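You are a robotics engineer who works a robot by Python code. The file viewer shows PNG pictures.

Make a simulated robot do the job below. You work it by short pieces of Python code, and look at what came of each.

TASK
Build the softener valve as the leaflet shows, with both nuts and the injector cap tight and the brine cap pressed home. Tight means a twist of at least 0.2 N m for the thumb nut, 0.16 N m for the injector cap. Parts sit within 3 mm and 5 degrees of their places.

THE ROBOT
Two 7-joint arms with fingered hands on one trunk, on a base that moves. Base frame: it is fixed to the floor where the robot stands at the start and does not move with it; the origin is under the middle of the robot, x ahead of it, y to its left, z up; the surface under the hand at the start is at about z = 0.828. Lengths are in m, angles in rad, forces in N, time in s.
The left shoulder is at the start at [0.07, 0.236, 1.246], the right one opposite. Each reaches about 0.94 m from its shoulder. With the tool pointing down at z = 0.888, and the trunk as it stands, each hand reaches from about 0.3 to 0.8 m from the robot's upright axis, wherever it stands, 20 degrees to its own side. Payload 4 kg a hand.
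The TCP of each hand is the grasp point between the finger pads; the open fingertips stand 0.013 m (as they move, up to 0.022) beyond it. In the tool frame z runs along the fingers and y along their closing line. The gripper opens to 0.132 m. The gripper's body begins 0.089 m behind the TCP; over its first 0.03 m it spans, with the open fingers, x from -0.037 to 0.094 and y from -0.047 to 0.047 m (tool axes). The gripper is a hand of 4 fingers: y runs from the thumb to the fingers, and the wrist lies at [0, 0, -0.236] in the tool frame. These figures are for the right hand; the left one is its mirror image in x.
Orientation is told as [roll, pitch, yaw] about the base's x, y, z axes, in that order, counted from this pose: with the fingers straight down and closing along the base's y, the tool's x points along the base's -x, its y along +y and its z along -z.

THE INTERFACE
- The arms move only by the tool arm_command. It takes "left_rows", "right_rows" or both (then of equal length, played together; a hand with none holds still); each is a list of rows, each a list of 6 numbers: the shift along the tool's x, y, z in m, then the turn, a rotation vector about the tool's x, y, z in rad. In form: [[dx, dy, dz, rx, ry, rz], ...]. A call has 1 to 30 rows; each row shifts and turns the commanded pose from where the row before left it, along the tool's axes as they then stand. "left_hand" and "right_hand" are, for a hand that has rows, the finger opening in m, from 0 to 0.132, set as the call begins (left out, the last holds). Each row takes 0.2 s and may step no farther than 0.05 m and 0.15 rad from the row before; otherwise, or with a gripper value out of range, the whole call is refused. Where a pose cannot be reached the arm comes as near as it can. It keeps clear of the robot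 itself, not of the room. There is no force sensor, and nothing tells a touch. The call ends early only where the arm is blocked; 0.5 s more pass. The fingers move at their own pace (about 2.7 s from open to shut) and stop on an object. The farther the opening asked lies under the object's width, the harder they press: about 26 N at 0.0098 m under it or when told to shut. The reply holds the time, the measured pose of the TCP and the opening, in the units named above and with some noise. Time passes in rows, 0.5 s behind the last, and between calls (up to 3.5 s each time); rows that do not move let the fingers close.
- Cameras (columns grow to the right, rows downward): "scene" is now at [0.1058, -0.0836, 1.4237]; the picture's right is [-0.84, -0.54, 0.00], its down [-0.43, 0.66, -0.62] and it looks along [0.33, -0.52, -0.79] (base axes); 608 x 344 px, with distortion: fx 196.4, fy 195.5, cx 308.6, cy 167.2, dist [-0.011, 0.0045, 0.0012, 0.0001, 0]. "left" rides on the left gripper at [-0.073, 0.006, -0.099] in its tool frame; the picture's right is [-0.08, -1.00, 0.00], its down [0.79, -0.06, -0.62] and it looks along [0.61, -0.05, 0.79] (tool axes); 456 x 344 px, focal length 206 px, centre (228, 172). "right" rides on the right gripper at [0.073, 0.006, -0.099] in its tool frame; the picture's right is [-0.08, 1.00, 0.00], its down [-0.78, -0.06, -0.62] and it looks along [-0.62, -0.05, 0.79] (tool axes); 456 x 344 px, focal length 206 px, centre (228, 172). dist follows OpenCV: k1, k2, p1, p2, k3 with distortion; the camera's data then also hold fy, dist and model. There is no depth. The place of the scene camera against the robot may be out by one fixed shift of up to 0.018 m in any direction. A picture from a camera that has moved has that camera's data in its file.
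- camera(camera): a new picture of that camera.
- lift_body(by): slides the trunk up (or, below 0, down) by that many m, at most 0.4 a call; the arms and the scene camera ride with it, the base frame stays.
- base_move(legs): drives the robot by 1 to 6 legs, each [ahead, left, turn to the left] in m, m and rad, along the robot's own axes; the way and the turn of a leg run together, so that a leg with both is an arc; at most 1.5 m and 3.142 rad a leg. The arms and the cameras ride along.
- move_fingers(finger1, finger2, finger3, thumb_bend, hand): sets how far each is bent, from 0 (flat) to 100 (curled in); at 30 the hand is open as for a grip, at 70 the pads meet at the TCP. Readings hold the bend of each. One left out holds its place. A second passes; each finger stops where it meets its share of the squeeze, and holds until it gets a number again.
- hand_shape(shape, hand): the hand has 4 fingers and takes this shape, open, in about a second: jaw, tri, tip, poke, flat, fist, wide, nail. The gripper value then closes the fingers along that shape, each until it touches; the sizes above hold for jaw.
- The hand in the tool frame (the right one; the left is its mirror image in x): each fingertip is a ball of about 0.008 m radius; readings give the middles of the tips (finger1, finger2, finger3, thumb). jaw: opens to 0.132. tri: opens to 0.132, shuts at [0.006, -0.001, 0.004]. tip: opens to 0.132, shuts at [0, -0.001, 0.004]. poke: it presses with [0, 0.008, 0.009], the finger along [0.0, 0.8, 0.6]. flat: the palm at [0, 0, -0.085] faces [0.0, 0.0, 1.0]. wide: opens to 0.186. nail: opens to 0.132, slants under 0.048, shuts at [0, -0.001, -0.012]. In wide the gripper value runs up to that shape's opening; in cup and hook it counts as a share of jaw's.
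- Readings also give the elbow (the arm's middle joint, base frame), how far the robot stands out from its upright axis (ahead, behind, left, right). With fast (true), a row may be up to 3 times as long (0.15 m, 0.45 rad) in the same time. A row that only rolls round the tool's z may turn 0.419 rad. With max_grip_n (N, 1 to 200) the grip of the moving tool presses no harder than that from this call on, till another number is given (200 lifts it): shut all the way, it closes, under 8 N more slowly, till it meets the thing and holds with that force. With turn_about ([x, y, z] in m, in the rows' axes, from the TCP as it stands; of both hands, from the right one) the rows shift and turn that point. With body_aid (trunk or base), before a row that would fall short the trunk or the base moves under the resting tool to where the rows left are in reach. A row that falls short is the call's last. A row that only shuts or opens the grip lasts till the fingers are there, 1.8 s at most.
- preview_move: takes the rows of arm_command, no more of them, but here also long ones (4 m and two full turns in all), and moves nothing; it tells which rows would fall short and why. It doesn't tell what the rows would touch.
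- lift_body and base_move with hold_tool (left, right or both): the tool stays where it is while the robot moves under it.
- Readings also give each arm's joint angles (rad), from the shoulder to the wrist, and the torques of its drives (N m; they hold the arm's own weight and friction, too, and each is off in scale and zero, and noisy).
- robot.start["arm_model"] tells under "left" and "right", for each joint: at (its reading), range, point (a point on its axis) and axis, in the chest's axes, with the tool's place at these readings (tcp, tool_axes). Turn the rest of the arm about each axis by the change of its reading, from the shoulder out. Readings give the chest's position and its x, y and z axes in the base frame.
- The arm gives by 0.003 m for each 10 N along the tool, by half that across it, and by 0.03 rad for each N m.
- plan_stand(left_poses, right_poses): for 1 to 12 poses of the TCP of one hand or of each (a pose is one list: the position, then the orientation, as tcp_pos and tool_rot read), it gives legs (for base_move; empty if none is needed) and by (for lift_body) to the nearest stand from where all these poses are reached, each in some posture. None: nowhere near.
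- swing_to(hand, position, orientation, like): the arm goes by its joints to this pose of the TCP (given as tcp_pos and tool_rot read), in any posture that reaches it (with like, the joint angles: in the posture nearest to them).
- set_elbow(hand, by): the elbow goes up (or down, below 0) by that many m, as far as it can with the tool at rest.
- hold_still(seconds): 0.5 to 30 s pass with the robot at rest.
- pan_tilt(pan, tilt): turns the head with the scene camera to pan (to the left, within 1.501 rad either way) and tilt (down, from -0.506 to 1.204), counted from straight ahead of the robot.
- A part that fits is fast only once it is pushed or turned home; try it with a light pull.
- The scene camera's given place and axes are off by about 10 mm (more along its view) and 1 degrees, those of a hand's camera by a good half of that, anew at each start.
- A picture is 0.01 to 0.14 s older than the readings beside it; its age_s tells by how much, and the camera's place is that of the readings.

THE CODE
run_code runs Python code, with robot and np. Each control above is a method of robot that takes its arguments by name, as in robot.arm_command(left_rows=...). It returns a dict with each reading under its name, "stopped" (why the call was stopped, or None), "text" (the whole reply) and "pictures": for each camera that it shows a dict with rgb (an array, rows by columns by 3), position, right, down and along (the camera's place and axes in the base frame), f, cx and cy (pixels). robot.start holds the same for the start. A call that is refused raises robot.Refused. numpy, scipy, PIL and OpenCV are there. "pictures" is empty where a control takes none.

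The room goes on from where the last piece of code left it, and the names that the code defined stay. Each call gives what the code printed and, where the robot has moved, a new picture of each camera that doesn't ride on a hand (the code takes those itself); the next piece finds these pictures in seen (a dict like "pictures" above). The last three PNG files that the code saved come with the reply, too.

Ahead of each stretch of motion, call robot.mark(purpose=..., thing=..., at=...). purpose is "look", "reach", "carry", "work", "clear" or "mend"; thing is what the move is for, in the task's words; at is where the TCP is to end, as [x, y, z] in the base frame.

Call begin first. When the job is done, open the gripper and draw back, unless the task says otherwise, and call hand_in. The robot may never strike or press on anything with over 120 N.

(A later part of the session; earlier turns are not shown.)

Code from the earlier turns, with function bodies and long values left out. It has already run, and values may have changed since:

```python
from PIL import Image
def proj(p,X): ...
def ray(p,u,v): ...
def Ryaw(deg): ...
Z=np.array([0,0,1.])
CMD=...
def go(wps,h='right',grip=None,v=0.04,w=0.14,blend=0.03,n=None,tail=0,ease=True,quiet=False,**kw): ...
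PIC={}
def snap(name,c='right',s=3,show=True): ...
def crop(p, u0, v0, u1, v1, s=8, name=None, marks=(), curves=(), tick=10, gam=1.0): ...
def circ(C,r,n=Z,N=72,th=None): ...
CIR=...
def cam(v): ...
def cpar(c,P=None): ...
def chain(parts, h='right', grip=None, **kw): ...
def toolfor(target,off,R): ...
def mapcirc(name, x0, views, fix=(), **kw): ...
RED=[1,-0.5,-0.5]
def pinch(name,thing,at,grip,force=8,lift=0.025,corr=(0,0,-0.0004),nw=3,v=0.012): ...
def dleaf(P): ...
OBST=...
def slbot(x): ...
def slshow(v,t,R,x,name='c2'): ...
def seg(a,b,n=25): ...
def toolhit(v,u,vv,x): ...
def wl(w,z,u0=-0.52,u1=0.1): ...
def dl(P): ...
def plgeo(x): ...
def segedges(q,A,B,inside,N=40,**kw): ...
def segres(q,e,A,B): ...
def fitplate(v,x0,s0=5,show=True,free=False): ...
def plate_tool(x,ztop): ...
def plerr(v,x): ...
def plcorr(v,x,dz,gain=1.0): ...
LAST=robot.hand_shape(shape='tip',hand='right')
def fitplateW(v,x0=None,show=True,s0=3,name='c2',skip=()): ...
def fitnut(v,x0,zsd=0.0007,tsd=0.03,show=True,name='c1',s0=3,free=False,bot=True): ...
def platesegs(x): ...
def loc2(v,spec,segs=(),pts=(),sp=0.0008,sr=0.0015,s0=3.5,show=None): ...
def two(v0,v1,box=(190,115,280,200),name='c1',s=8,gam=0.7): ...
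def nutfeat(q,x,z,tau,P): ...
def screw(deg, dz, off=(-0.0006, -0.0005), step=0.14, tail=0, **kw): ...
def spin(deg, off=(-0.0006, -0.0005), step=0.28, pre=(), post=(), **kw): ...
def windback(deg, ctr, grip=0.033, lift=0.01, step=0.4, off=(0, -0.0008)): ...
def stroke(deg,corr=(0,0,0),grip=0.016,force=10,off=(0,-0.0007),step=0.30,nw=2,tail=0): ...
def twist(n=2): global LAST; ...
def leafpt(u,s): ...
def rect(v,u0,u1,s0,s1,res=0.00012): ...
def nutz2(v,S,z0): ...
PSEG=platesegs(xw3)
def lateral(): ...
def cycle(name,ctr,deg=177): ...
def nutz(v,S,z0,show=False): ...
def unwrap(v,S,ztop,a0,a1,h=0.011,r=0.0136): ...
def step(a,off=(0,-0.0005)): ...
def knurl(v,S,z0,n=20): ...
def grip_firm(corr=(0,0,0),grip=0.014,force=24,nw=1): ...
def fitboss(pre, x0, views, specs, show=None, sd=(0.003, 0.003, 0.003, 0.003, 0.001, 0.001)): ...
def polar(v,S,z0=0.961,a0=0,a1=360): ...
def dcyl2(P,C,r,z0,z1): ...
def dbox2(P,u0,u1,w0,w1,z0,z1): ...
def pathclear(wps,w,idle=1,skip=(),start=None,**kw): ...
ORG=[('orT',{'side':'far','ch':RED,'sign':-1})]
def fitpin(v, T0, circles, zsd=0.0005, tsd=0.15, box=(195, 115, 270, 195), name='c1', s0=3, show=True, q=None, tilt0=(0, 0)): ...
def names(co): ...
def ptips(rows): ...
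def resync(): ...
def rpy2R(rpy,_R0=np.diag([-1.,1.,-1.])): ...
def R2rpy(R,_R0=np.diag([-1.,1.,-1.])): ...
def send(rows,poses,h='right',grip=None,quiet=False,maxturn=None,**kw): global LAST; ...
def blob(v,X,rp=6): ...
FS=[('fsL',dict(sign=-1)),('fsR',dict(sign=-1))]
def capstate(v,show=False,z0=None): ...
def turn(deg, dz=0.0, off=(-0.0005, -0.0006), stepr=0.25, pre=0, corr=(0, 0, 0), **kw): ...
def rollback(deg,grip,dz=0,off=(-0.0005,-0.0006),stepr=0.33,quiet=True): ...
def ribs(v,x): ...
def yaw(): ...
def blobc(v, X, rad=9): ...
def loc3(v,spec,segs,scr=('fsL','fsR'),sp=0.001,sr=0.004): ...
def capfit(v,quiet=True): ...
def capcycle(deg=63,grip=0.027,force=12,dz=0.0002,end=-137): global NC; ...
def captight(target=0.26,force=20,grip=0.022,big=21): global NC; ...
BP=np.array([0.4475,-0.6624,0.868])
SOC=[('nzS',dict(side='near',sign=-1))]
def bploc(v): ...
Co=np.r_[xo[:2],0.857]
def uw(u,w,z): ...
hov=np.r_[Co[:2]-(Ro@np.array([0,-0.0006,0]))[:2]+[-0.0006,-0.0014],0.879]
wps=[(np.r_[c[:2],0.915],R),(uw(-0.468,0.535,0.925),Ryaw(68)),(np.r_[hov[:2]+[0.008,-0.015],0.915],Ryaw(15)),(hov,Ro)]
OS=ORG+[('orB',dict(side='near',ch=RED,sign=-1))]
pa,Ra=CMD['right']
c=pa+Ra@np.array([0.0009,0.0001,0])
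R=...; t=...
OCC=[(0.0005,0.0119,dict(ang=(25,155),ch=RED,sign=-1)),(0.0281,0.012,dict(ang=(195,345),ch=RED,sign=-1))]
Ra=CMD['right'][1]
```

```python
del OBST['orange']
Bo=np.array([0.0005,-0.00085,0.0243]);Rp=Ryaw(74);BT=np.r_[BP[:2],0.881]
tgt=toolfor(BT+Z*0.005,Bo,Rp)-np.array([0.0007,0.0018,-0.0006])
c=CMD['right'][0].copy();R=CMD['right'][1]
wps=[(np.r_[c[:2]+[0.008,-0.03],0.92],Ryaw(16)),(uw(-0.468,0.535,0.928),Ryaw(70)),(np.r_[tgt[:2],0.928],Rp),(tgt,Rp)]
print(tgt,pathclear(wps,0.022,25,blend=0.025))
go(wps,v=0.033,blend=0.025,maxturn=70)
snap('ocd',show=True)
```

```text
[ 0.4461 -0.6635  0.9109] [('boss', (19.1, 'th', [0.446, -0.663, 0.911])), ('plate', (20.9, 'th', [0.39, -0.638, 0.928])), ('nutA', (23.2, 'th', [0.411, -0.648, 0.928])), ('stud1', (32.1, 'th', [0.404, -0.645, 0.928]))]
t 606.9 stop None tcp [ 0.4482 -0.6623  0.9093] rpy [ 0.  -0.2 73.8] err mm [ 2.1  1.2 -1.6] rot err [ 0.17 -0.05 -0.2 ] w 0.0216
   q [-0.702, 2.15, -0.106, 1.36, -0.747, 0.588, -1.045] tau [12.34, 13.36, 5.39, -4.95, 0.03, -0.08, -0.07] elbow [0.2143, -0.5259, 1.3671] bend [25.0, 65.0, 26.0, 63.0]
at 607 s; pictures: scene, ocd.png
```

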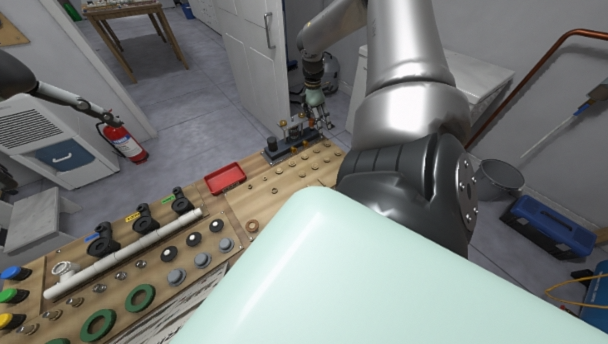

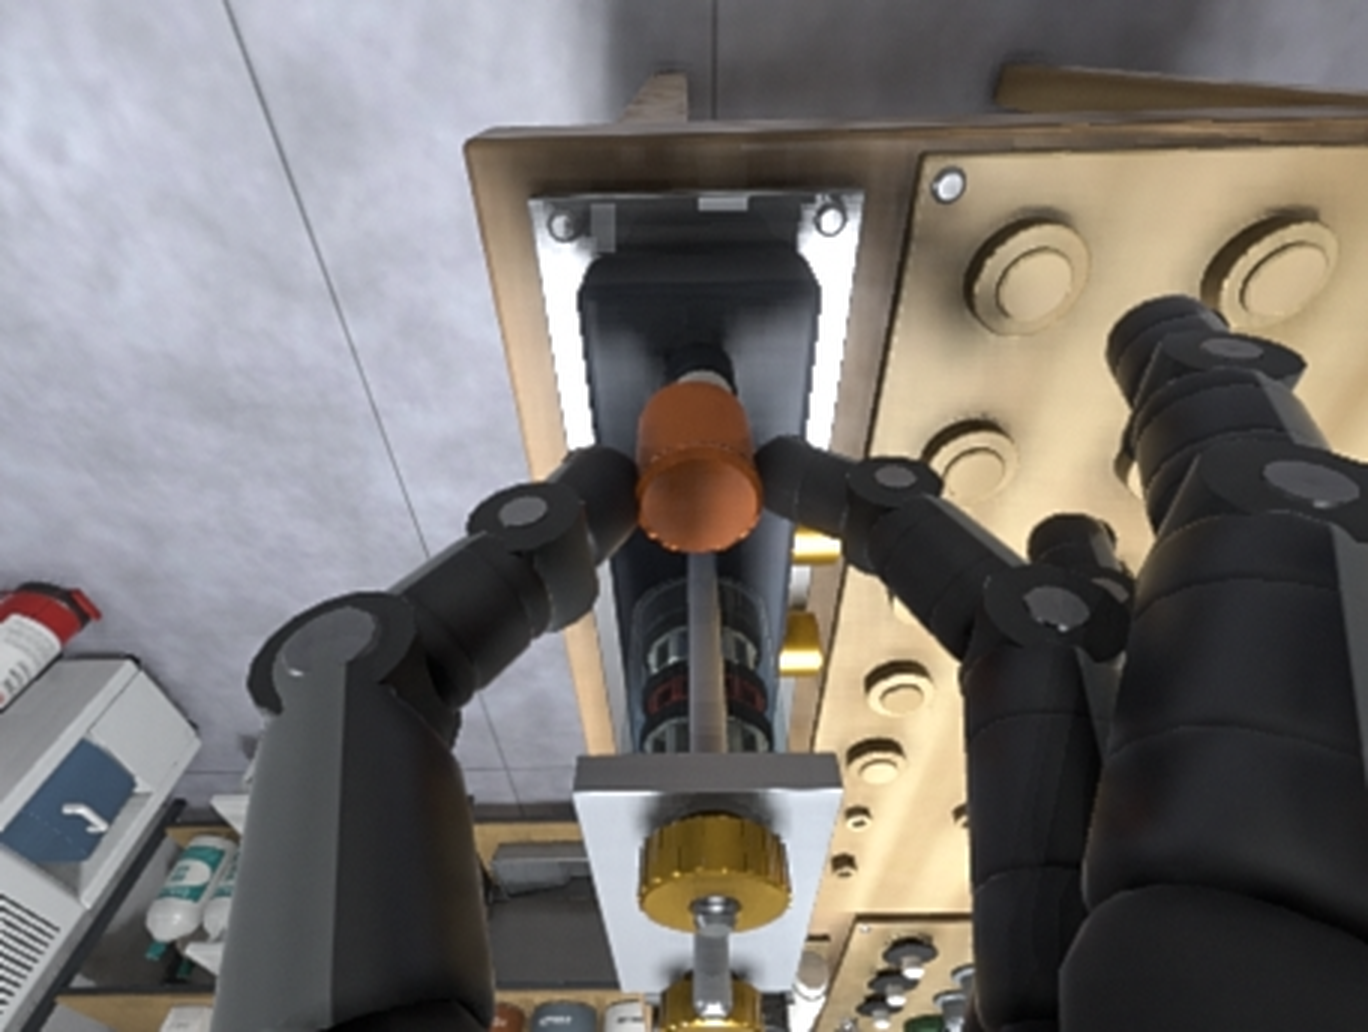

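```python
def onz(v,u,vv,z):
    q=cam(v);d=ray(q,u,vv);return q['position']+d*(z-q['position'][2])/d[2]
for k,(u,vv,z) in {'gsL':(543/3-.33,232/3-.33,0.8274),'gsR':(827/3-.33,226/3-.33,0.8274),'gsB':(954/3-.33,190/3-.33,0.8292)}.items():
    X=onz('bsd',u,vv,z);uv=blobc('bsd',X,2);X1=onz('bsd',*uv,z);uv=blobc('bse',X1,2);X2=onz('bse',*uv,z);print(k,X1,X2);CIR[k]=tuple(float(a) for a in np.r_[(X1+X2)/2,0.003])
for k,(u,vv) in {'g1':(1037/3,288/3),'g2':(973/3,484/3)}.items():
    X=onz('bsd',u,vv,0.834);mapcirc(k,np.r_[X,0.0135],['bsd','bse'],side='near',sign=-1,fix=(2,))
GP=[(k,{'side':'near','sign':-1}) for k in('g1','g2')]
CIR['stH']=(float(BP[0]),float(BP[1]),0.8688,0.0074)
for v in('bsd','bse','bsf','bsg','ocd'):
    t,R=loc3(v,GP,PSEG[3:4],scr=('gsL','gsR','gsB'));print('   port in tool',np.round(R.T@(BP-t)*1e3,1))
To3,ao3=fitpin('ocd',[0.0006,-0.0009,-0.004],OCC,s0=2,zsd=0.0001,show=False)
q=cam('ocd');crop(PIC['ocd'],200,100,270,190,11,'c1',gam=0.6,curves=[proj(q,circ(*cpar(k),N=30)) for k in('stH','bpT','bpB')]);
```

```text
gsL [ 0.4719 -0.7034  0.8274] [ 0.4725 -0.7039  0.8274]
gsR [ 0.4037 -0.6797  0.8274] [ 0.4042 -0.6797  0.8274]
gsB [ 0.3736 -0.6773  0.8292] [ 0.3741 -0.6778  0.8292]
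g1 [ 0.3567 -0.6467  0.834   0.0148] [('bsd', 33, 0.2), ('bse', 33, 0.22)]
g2 [ 0.3773 -0.589   0.834   0.0145] [('bsd', 34, 0.1), ('bse', 31, 0.1)]
bsd DV [ 0.   0.5  0.4 -0.1 -5.   1.4] tool [ 0.4459 -0.6613  0.8989] [-0.2  -0.27 74.18] [('g1', 33, 0.2), ('g2', 34, 0.1)] [(40, 0.36)]
   port in tool [ 0.8 -1.7 30.9]
bse DV [-0.9  1.   1.4 -1.4 -4.8  1.2] tool [ 0.4456 -0.6621  0.8943] [-0.28 -0.12 74.23] [('g1', 34, 0.2), ('g2', 31, 0.2)] [(40, 0.35)]
   port in tool [-0.2 -1.8 26.3]
bsf DV [-1.2  0.7  1.3 -3.4 -9.7 -2.5] tool [ 0.4456 -0.6626  0.8814] [-0.58 -0.15 74.02] [('g1', 34, 0.11), ('g2', 30, 0.26)] [(40, 0.29)]
   port in tool [-0.7 -1.6 13.5]
bsg DV [-1.1  0.1  1.9 -1.9 -8.4  1. ] tool [ 0.4461 -0.6631  0.8804] [-0.5  -0.16 74.04] [('g1', 34, 0.2), ('g2', 30, 0.1)] [(40, 0.41)]
   port in tool [-1.  -1.  12.4]
ocd DV [ 0.2 -0.9  1.5 -2.1 -3.   1.6] tool [ 0.4484 -0.663   0.9106] [-0.26 -0.08 74.  ] [('g1', 33, 0.2), ('g2', 26, 0.1)] [(40, 0.5)]
   port in tool [-0.3  1.2 42.6]
ocd top [-0.06 -0.69 -4.  ] tilt [ 2.3 -1.2] bottom [ 1.06 -1.27 24.07] [(29, 0.01, 0.2), (29, 0.0, 0.12)]
at 607 s; pictures: c1.png
```

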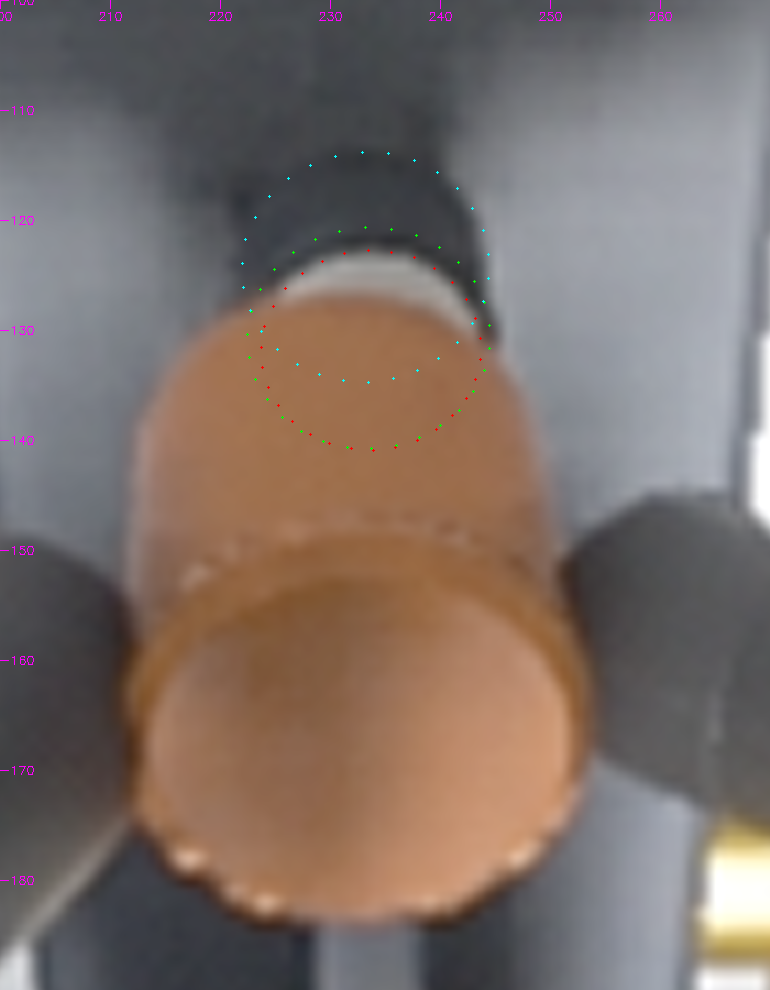

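```python
pa,Ra=CMD['right'];pb=pa+Ra@np.array([-0.0008,0.0025,0])
go([(pb-Z*0.002,Ra),(pb-Z*0.016,Ra)],v=0.0035,blend=0)
def ocstate(v,z0=-0.004):
    snap(v,show=False)
    t,R=loc3(v,GP,PSEG[3:4],scr=('gsL','gsR','gsB'));print('   port in tool',np.round(R.T@(BP-t)*1e3,1))
    T,a=fitpin(v,[0.0006,-0.0009,z0],OCC,s0=2.5,zsd=0.0001,show=False)
    q=cam(v);return t,R,crop(PIC[v],200,100,270,195,9,gam=0.6,curves=[proj(q,circ(np.r_[BP[:2],0.8562],0.012,N=30)),proj(q,circ(np.r_[BP[:2],0.8562+0.0276],0.0119,N=30))])
t,R,im=ocstate('oce');Image.fromarray(im).save('c1.png')
```

```text
t 608.3 stop None tcp [ 0.4457 -0.6612  0.896 ] rpy [-0.1 -0.1 73.9] err mm [1.8 0.8 1.1] rot err [ 0.02 -0.13 -0.15] w 0.0217
   q [-0.73, 2.135, -0.096, 1.367, -0.728, 0.564, -1.035] tau [10.91, 11.79, 4.43, -4.58, 0.01, -0.2, -0.1] elbow [0.2174, -0.53, 1.3601] bend [25.0, 65.0, 26.0, 63.0]
oce DV [-0.6  0.4  0.8 -2.9 -3.9 -0.8] tool [ 0.4461 -0.6604  0.8969] [-0.3  -0.01 73.86] [('g1', 32, 0.1), ('g2', 27, 0.12)] [(35, 0.27)]
   port in tool [ 1.5 -1.8 28.9]
oce top [-1.58 -0.25 -4.  ] tilt [ 8.8 -1.7] bottom [ 2.72 -1.08 23.75] [(30, -0.01, 0.21), (30, -0.0, 0.1)]
at 608 s; pictures: scene, c1.png
```

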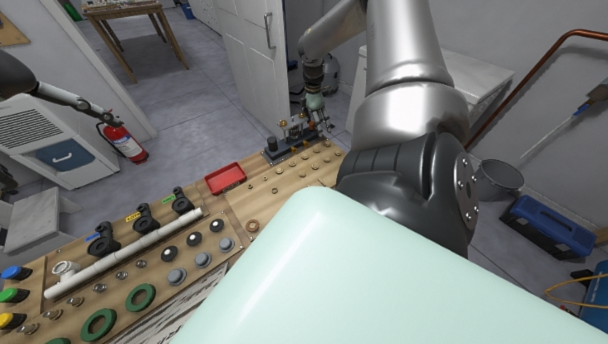

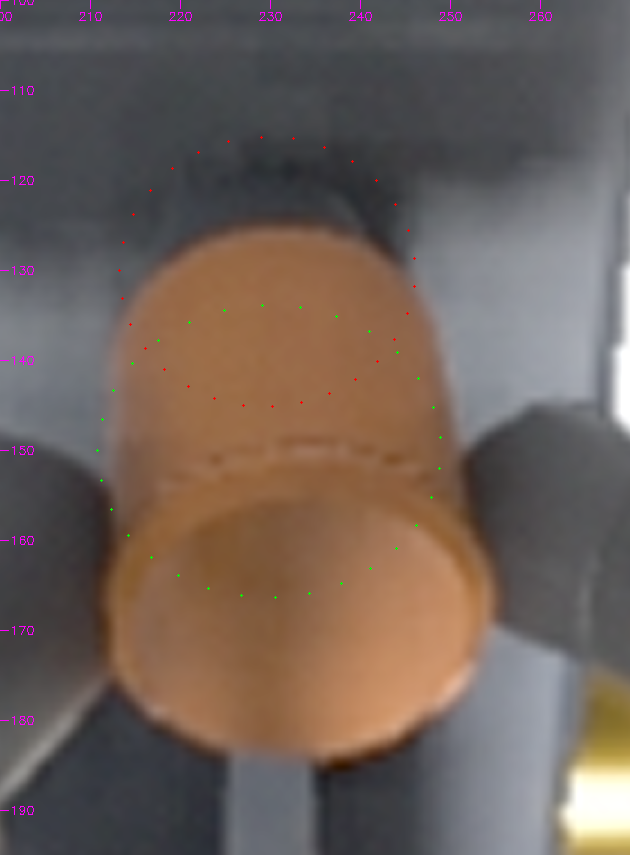

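```python
pa,Ra=CMD['right'];pb=pa+Ra@np.array([0.0014,-0.0007,0])
go([(pb+Z*0.0005,Ra)],v=0.002,blend=0)
t,R,im2=ocstate('ocf',z0=-0.0047);Image.fromarray(np.hstack([im,im2])).save('c1.png')
```

```text
t 608.9 stop None tcp [ 0.4457 -0.6623  0.8968] rpy [-0.1 -0.1 73.9] err mm [1.5 1.3 1.4] rot err [ 0.08 -0.14 -0.15] w 0.0217
   q [-0.733, 2.135, -0.096, 1.361, -0.726, 0.569, -1.038] tau [10.42, 12.27, 3.63, -4.89, -0.11, -0.39, -0.13] elbow [0.2174, -0.53, 1.3601] bend [25.0, 65.0, 26.0, 63.0]
ocf DV [ 0.1  0.4  0.5 -3.6 -4.8  0.5] tool [ 0.4459 -0.6611  0.8966] [-0.46 -0.06 73.89] [('g1', 33, 0.19), ('g2', 25, 0.12)] [(36, 0.27)]
   port in tool [ 0.9 -1.7 28.7]
ocf top [-1.51 -0.17 -4.7 ] tilt [ 7.7 -1.5] bottom [ 2.25 -0.93 23.14] [(30, 0.04, 0.19), (30, -0.0, 0.11)]
at 609 s; pictures: scene, c1.png
```

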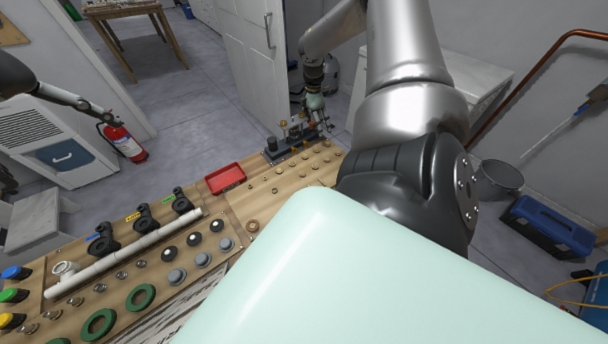

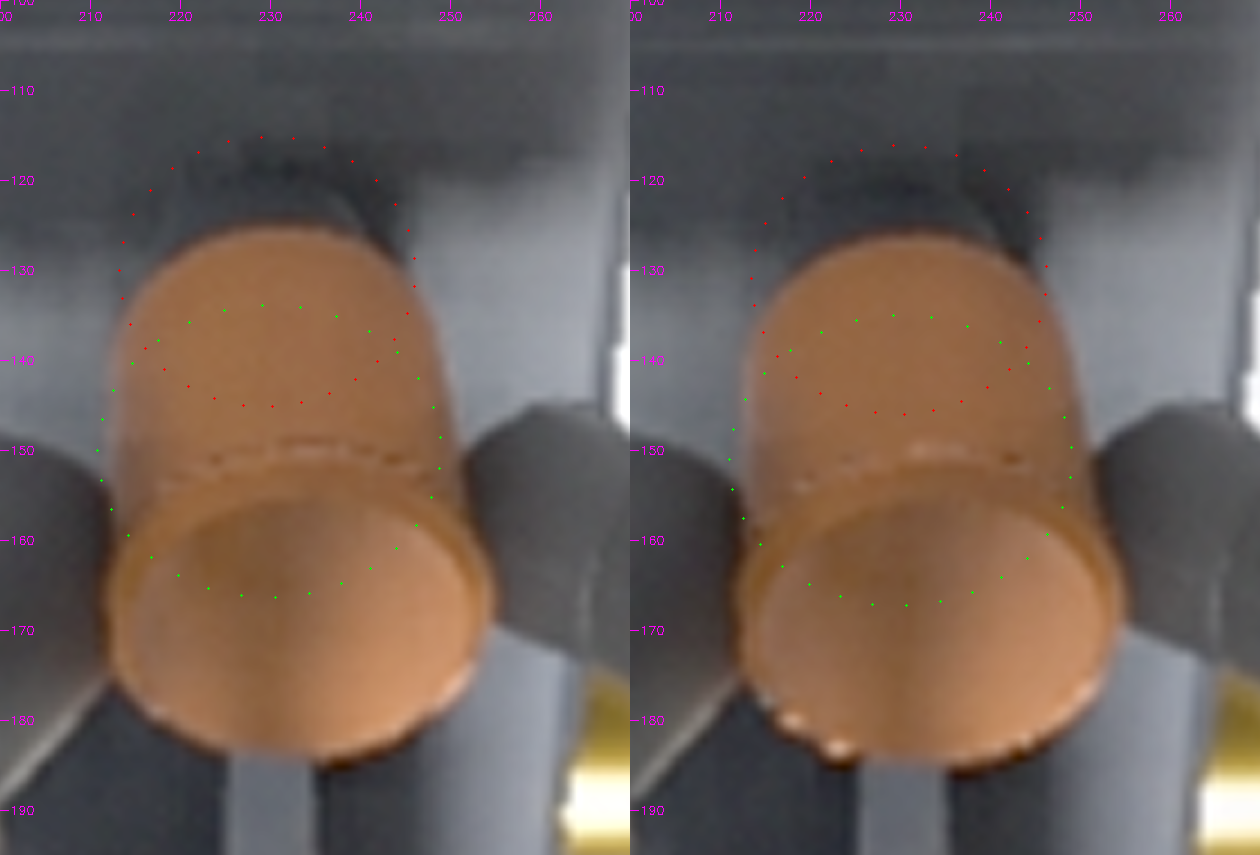

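```python
pa,Ra=CMD['right'];pb=pa+Ra@np.array([0.0010,-0.0004,0])
go([(pb+Z*0.0015,Ra)],v=0.002,blend=0,grip=0.012,max_grip_n=4,tail=1)
t,R,im3=ocstate('ocg',z0=-0.0047);Image.fromarray(np.hstack([im2,im3])).save('c1.png')
crop(PIC['leafB'],20,60,160,115,9,'c2',gam=0.8);crop(PIC['leafA'],10,50,200,135,7,'c3',gam=0.8);
```

```text
t 609.7 stop None tcp [ 0.4439 -0.6647  0.8958] rpy [-0.1 -0.1 73.9] err mm [-0.4 -0.1 -1.1] rot err [ 0.09 -0.09 -0.15] w 0.0213
   q [-0.731, 2.135, -0.099, 1.36, -0.726, 0.571, -1.04] tau [13.41, 13.21, 4.74, -4.81, -0.08, 0.01, -0.09] elbow [0.2152, -0.5306, 1.3593] bend [26.0, 65.0, 25.0, 63.0]
ocg DV [-0.1  0.4  0.2 -3.3 -4.4  1.8] tool [ 0.4457 -0.6641  0.8959] [-0.36  0.02 73.96] [('g1', 34, 0.15), ('g2', 27, 0.12)] [(40, 0.4)]
   port in tool [-2.2 -1.1 27.9]
ocg top [ 0.66 -0.94 -4.7 ] tilt [ 2.8 -0.4] bottom [ 2.01 -1.13 23.37] [(29, 0.0, 0.2), (30, 0.02, 0.2)]
at 610 s; pictures: scene, c1.png, c2.png, c3.png
```

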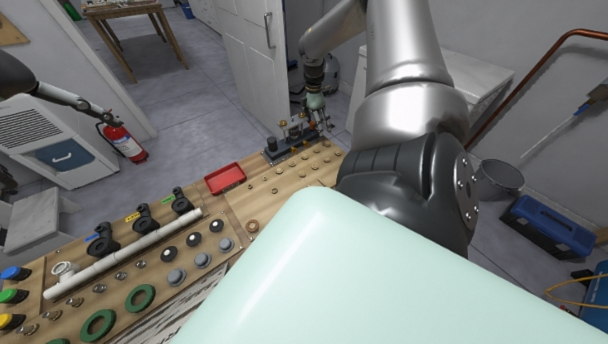

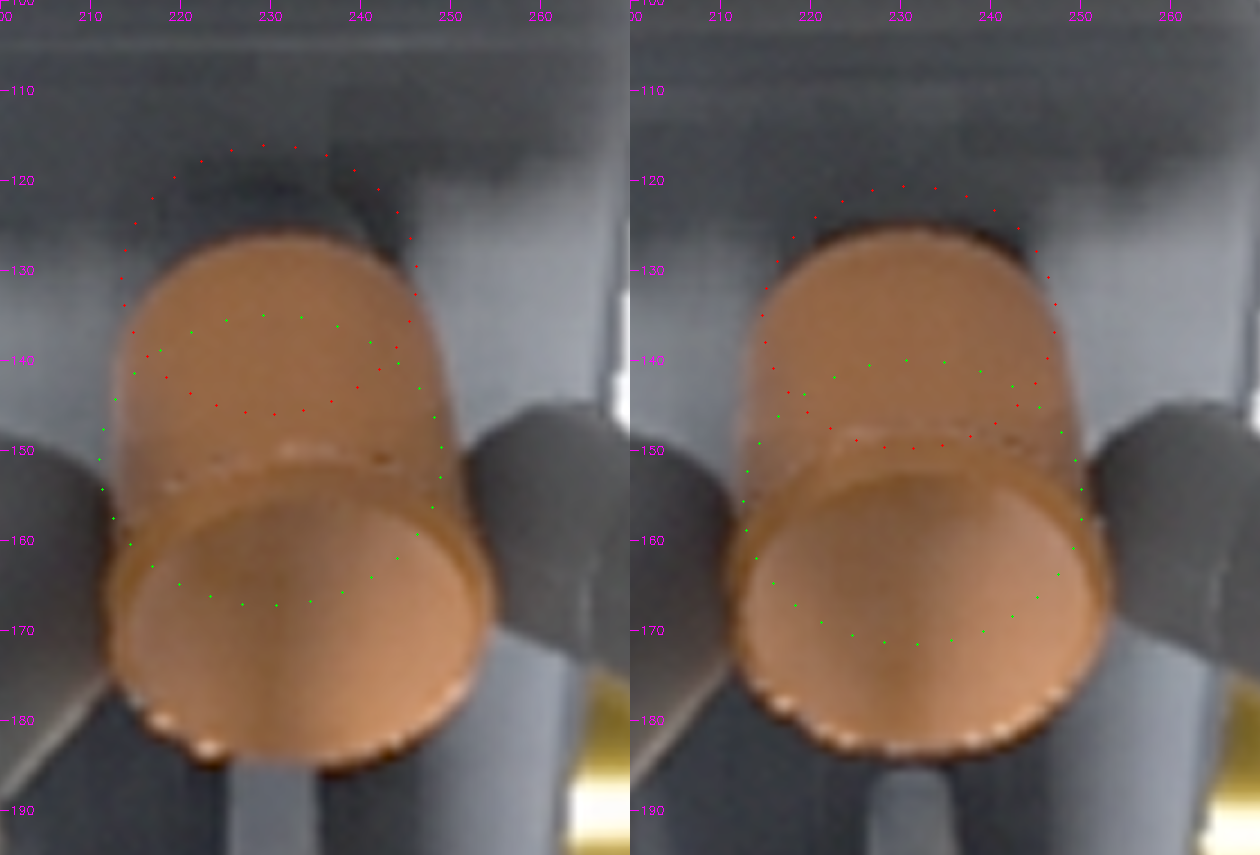

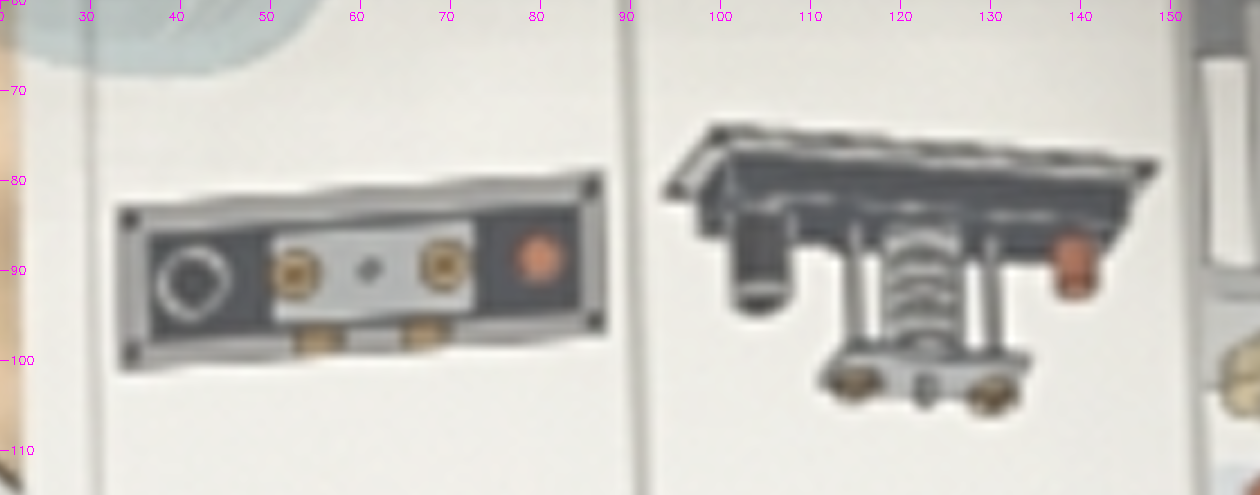

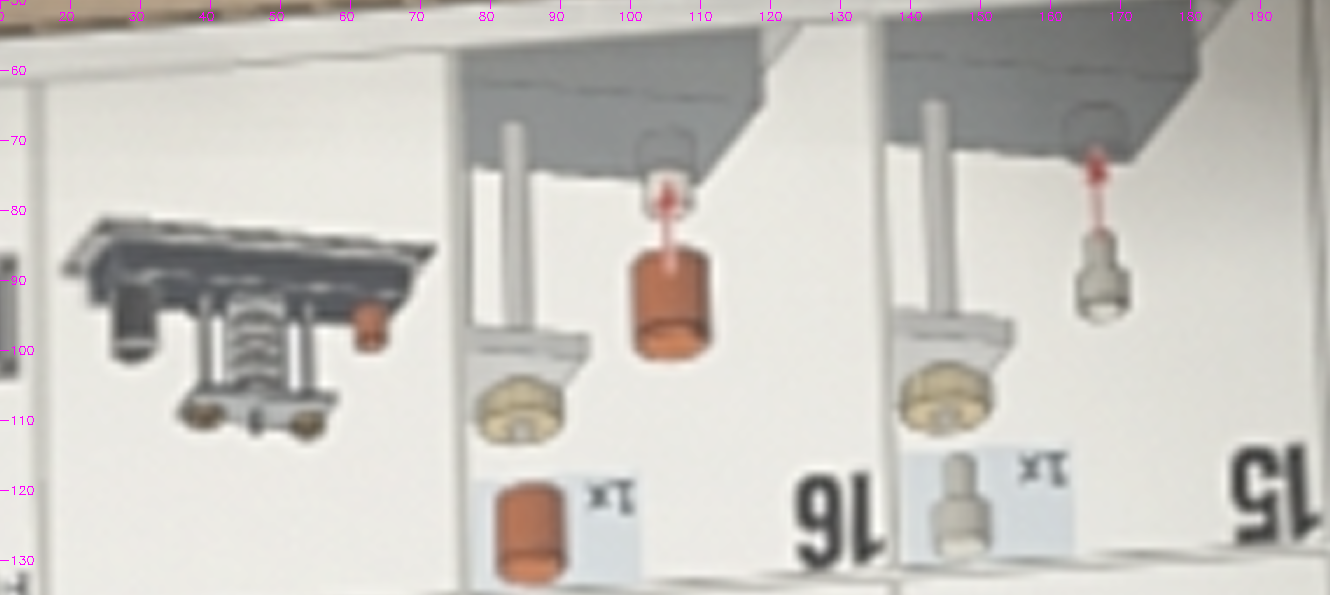

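```python
pa,Ra=CMD['right'];pb=pa+Ra@np.array([-0.0022,0.0,0])
chain([([(pb,Ra)],dict(v=0.003)),([(pb-Z*0.006,Ra)],dict(v=0.002))])
t,R,im4=ocstate('och',z0=-0.004);Image.fromarray(np.hstack([im3,im4])).save('c1.png')
```

```text
t 611.2 stop None tcp [ 0.4455 -0.6613  0.8909] rpy [-0.1 -0.1 73.9] err mm [0.6 1.2 0. ] rot err [ 0.02 -0.13 -0.15] w 0.0206
   q [-0.744, 2.131, -0.091, 1.365, -0.717, 0.559, -1.033] tau [12.0, 12.71, 5.04, -4.49, -0.23, 0.15, -0.08] elbow [0.2144, -0.5282, 1.3572] bend [19.0, 64.0, 19.0, 63.0]
och DV [-1.1  0.6  1.5 -1.9 -6.2  1.3] tool [ 0.4459 -0.6614  0.891 ] [-0.45  0.02 73.9 ] [('g1', 32, 0.2), ('g2', 29, 0.1)] [(40, 0.4)]
   port in tool [ 0.5 -1.7 23. ]
och top [-0.05 -0.54 -4.  ] tilt [ 9.1 -2.4] bottom [ 4.43 -1.7  23.71] [(30, 0.0, 0.2), (30, 0.0, 0.1)]
at 611 s; pictures: scene, c1.png
```

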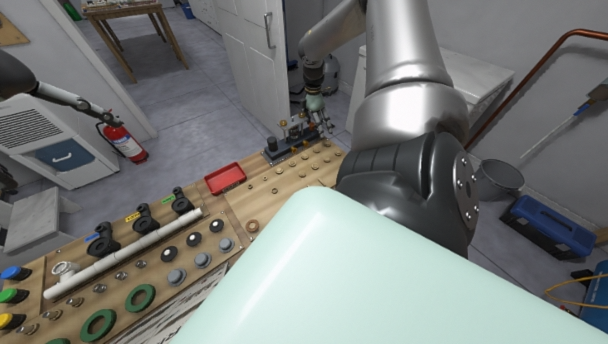

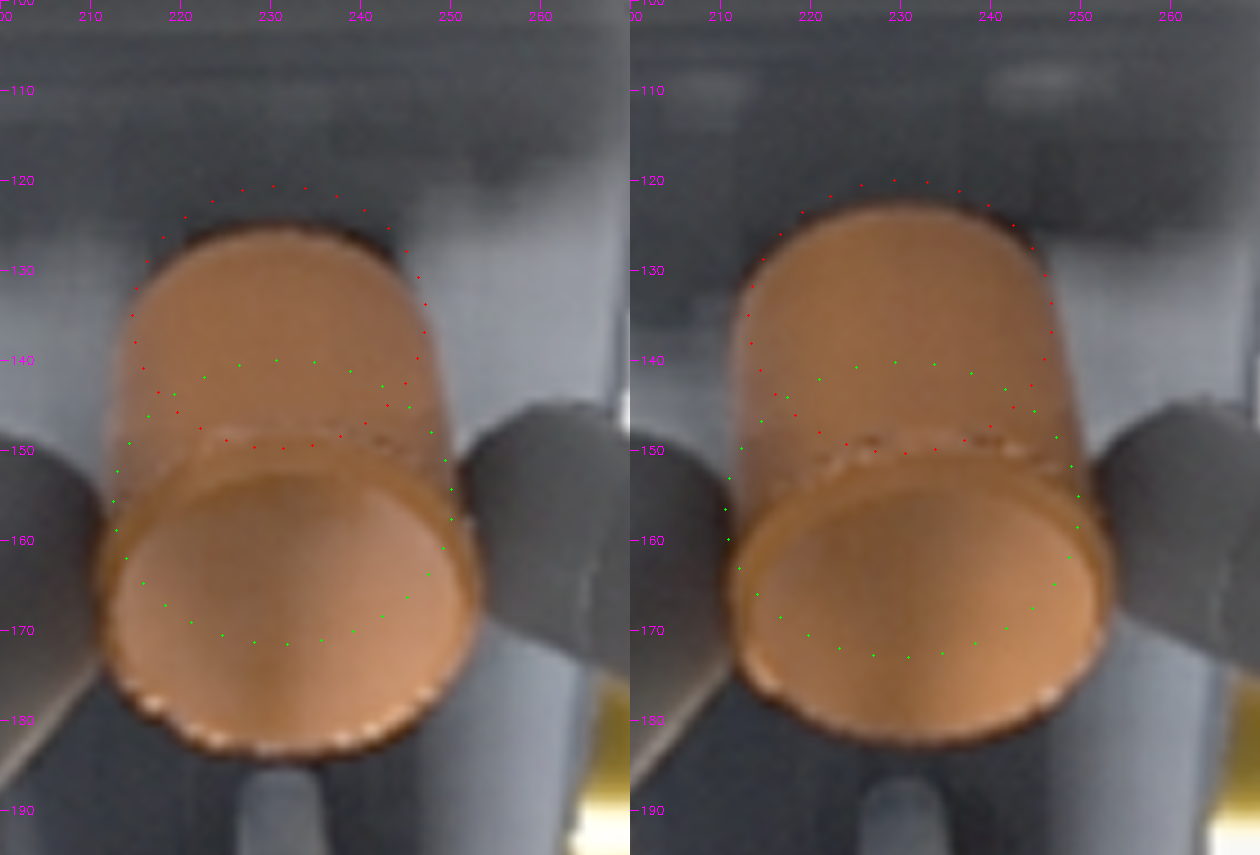

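```python
pa,Ra=CMD['right'];pb=pa+Ra@np.array([0.0023,-0.0004,0])
chain([([(pb,Ra)],dict(v=0.003)),([(pb-Z*0.004,Ra)],dict(v=0.002))])
t,R,im5=ocstate('oci',z0=-0.001);Image.fromarray(np.hstack([im4,im5])).save('c1.png')
```

```text
t 612.3 stop None tcp [ 0.4461 -0.6647  0.8856] rpy [-0.1 -0.1 73.9] err mm [ 1.4  0.1 -1.3] rot err [ 0.09 -0.09 -0.15] w 0.0206
   q [-0.764, 2.129, -0.086, 1.349, -0.707, 0.564, -1.035] tau [12.91, 12.84, 4.73, -5.12, -0.15, -0.01, -0.07] elbow [0.2178, -0.5327, 1.3544] bend [18.0, 64.0, 19.0, 63.0]
oci DV [-0.9 -0.1  0.3 -3.1 -4.5  0.4] tool [ 0.4457 -0.6646  0.8866] [-0.2  -0.05 73.91] [('g1', 34, 0.28), ('g2', 24, 0.16)] [(36, 0.29)]
   port in tool [-2.6 -1.1 18.6]
oci top [-3.46 -0.79 -1.  ] tilt [ 7.6 -0.7] bottom [ 0.26 -1.14 26.85] [(30, -0.05, 0.2), (30, -0.01, 0.09)]
at 612 s; pictures: scene, c1.png
```

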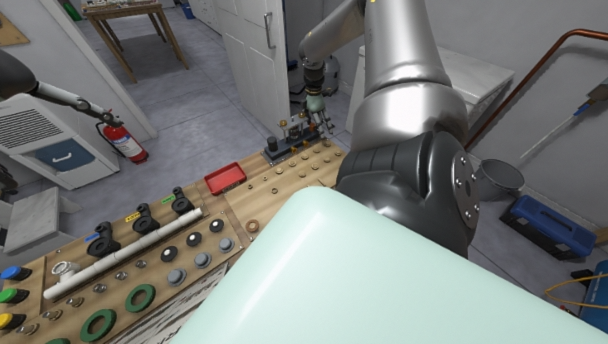

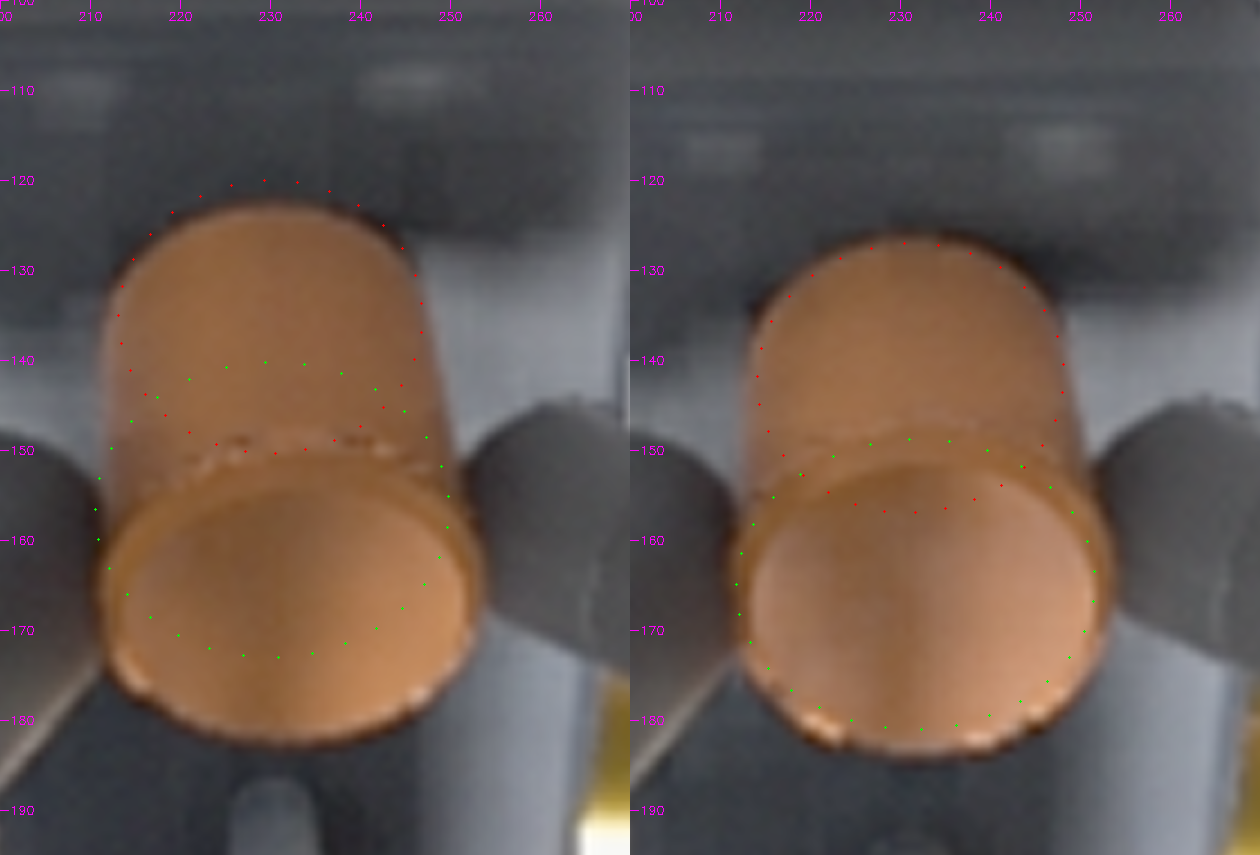

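```python
robot.mark(purpose='work',thing='brine cap',at=[0.4457,-0.6646,0.882])
pa,Ra=CMD['right']
chain([('wait',1),([(pa-Z*0.004,Ra)],dict(v=0.002))],grip=0.010,max_grip_n=18)
t,R,im6=ocstate('ocj',z0=-0.002);Image.fromarray(np.hstack([im5,im6])).save('c1.png')
```

```text
t 613.7 stop None tcp [ 0.4469 -0.6638  0.8831] rpy [-0.1 -0.1 73.9] err mm [2.2 1.  0.2] rot err [ 0.09 -0.09 -0.15] w 0.0204
   q [-0.778, 2.129, -0.077, 1.346, -0.703, 0.562, -1.031] tau [11.9, 13.17, 4.96, -5.17, 0.15, 0.09, -0.13] elbow [0.2206, -0.5316, 1.3492] bend [27.0, 65.0, 25.0, 63.0]
ocj DV [-0.3  0.7  0.8 -1.4 -6.9 -0.4] tool [ 0.4464 -0.664   0.8841] [-0.41 -0.04 73.87] [('g1', 34, 0.2), ('g2', 24, 0.19)] [(40, 0.45)]
   port in tool [-1.8 -0.5 16.1]
ocj top [-3.41 -0.31 -2.  ] tilt [ 9.4 -1.1] bottom [ 1.19 -0.87 25.71] [(30, -0.01, 0.11), (30, 0.01, 0.09)]
at 614 s; pictures: scene, c1.png
```

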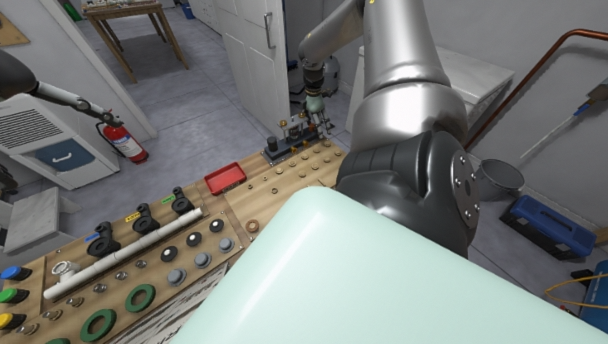

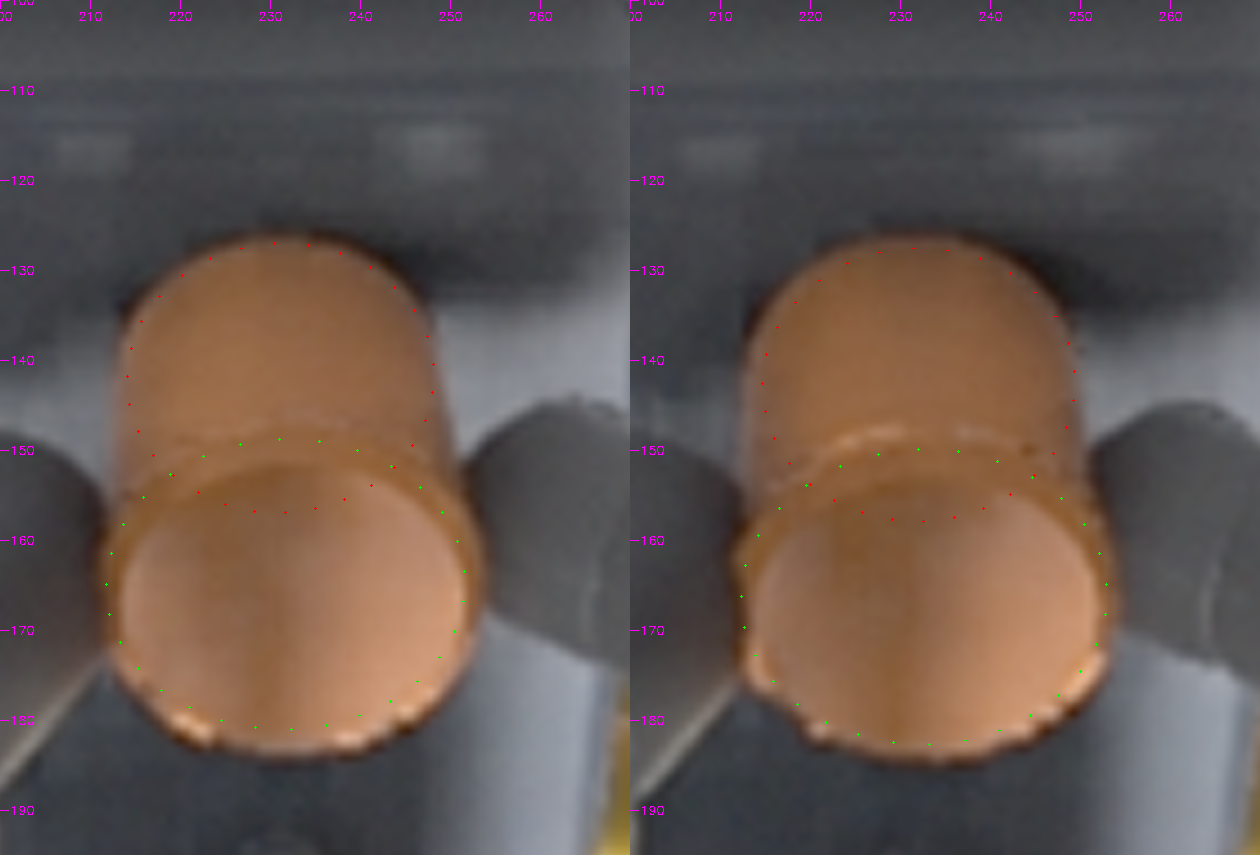

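```python
pa,Ra=CMD['right']
go([(pa-Z*0.005,Ra)],v=0.0015,tail=1,grip=0.006,max_grip_n=26)
t,R,im7=ocstate('ock',z0=-0.003);Image.fromarray(np.hstack([im6,im7])).save('c1.png')
print(LAST['right_fingertips'])
```

```text
t 615.1 stop None tcp [ 0.4471 -0.6632  0.8819] rpy [-0.1  0.1 73.9] err mm [2.4 1.6 4. ] rot err [-0.14 -0.08 -0.09] w 0.0207
   q [-0.787, 2.129, -0.073, 1.342, -0.698, 0.56, -1.03] tau [9.77, 9.74, 3.77, -1.84, -0.01, 0.51, -0.07] elbow [0.2212, -0.5316, 1.3482] bend [27.0, 65.0, 26.0, 63.0]
ock DV [-0.7  0.2  0.8 -2.6 -7.3  0.1] tool [ 0.4469 -0.6639  0.8827] [-0.49  0.14 73.91] [('g1', 34, 0.2), ('g2', 23, 0.1)] [(40, 0.3)]
   port in tool [-1.7  0.  14.7]
ock top [-3.83 -0.47 -3.  ] tilt [10.5 -0.1] bottom [ 1.32 -0.52 24.62] [(31, -0.0, 0.2), (30, 0.01, 0.12)]
[[0.0229, 0.0777, 0.0039], [0.0001, 0.0155, 0.0039], [-0.0234, 0.0785, 0.0034], [0.0009, -0.0191, 0.0037]]
at 615 s; pictures: scene, c1.png
```

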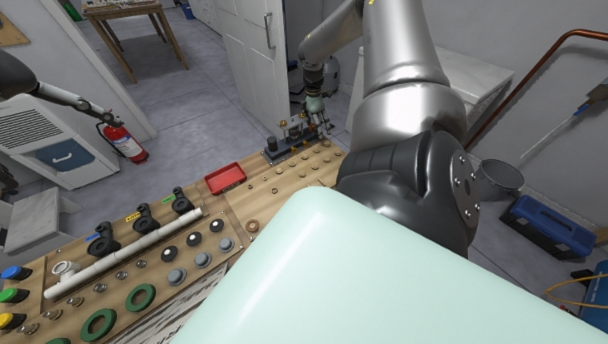

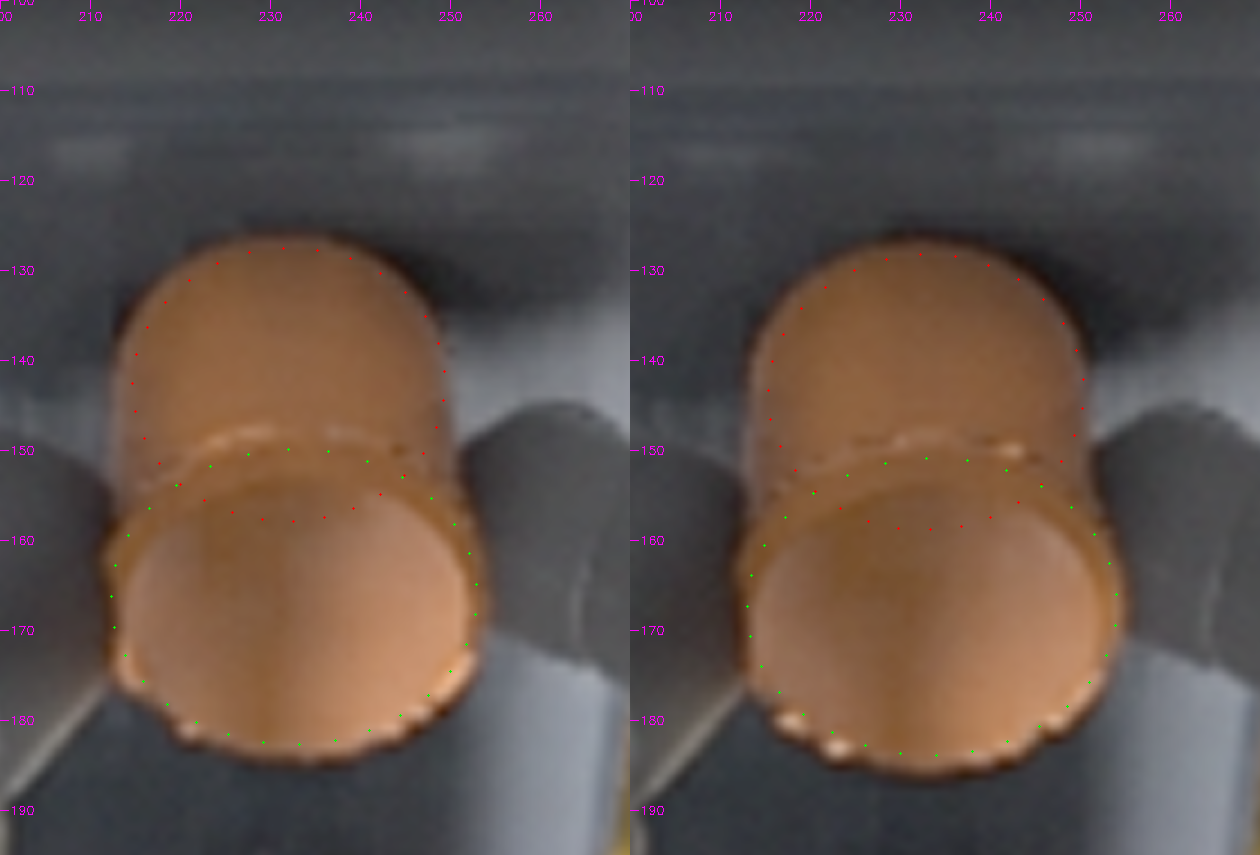

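```python
pa,Ra=CMD['right']
go([(pa-Z*0.005,Ra)],v=0.0015,tail=1)
t,R,im8=ocstate('ocl',z0=-0.003);Image.fromarray(np.hstack([im7,im8])).save('c1.png')
print(LAST['right_fingertips'])
```

```text
t 616.4 stop None tcp [ 0.4469 -0.663   0.8806] rpy [-0.2  0.1 73.9] err mm [2.2 1.8 7.7] rot err [-0.17 -0.19 -0.09] w 0.0211
   q [-0.805, 2.131, -0.065, 1.33, -0.691, 0.564, -1.028] tau [6.28, 8.18, 3.45, -1.48, 0.74, 0.13, -0.1] elbow [0.2252, -0.5333, 1.3487] bend [27.0, 65.0, 26.0, 63.0]
ocl DV [ -1.4  -0.8   2.1  -3.8 -10.2   0.1] tool [ 0.4468 -0.6641  0.8815] [-0.82  0.07 73.88] [('g1', 34, 0.12), ('g2', 24, 0.2)] [(40, 0.25)]
   port in tool [-1.8  0.  13.5]
ocl top [-5.45 -0.14 -3.01] tilt [13.3  0. ] bottom [ 1.09 -0.13 24.32] [(32, 0.1, 0.31), (30, 0.09, 0.15)]
[[0.0229, 0.0777, 0.0039], [0.0001, 0.0155, 0.0039], [-0.0234, 0.0785, 0.0034], [-0.0006, -0.0183, 0.0025]]
at 616 s; pictures: scene, c1.png
```

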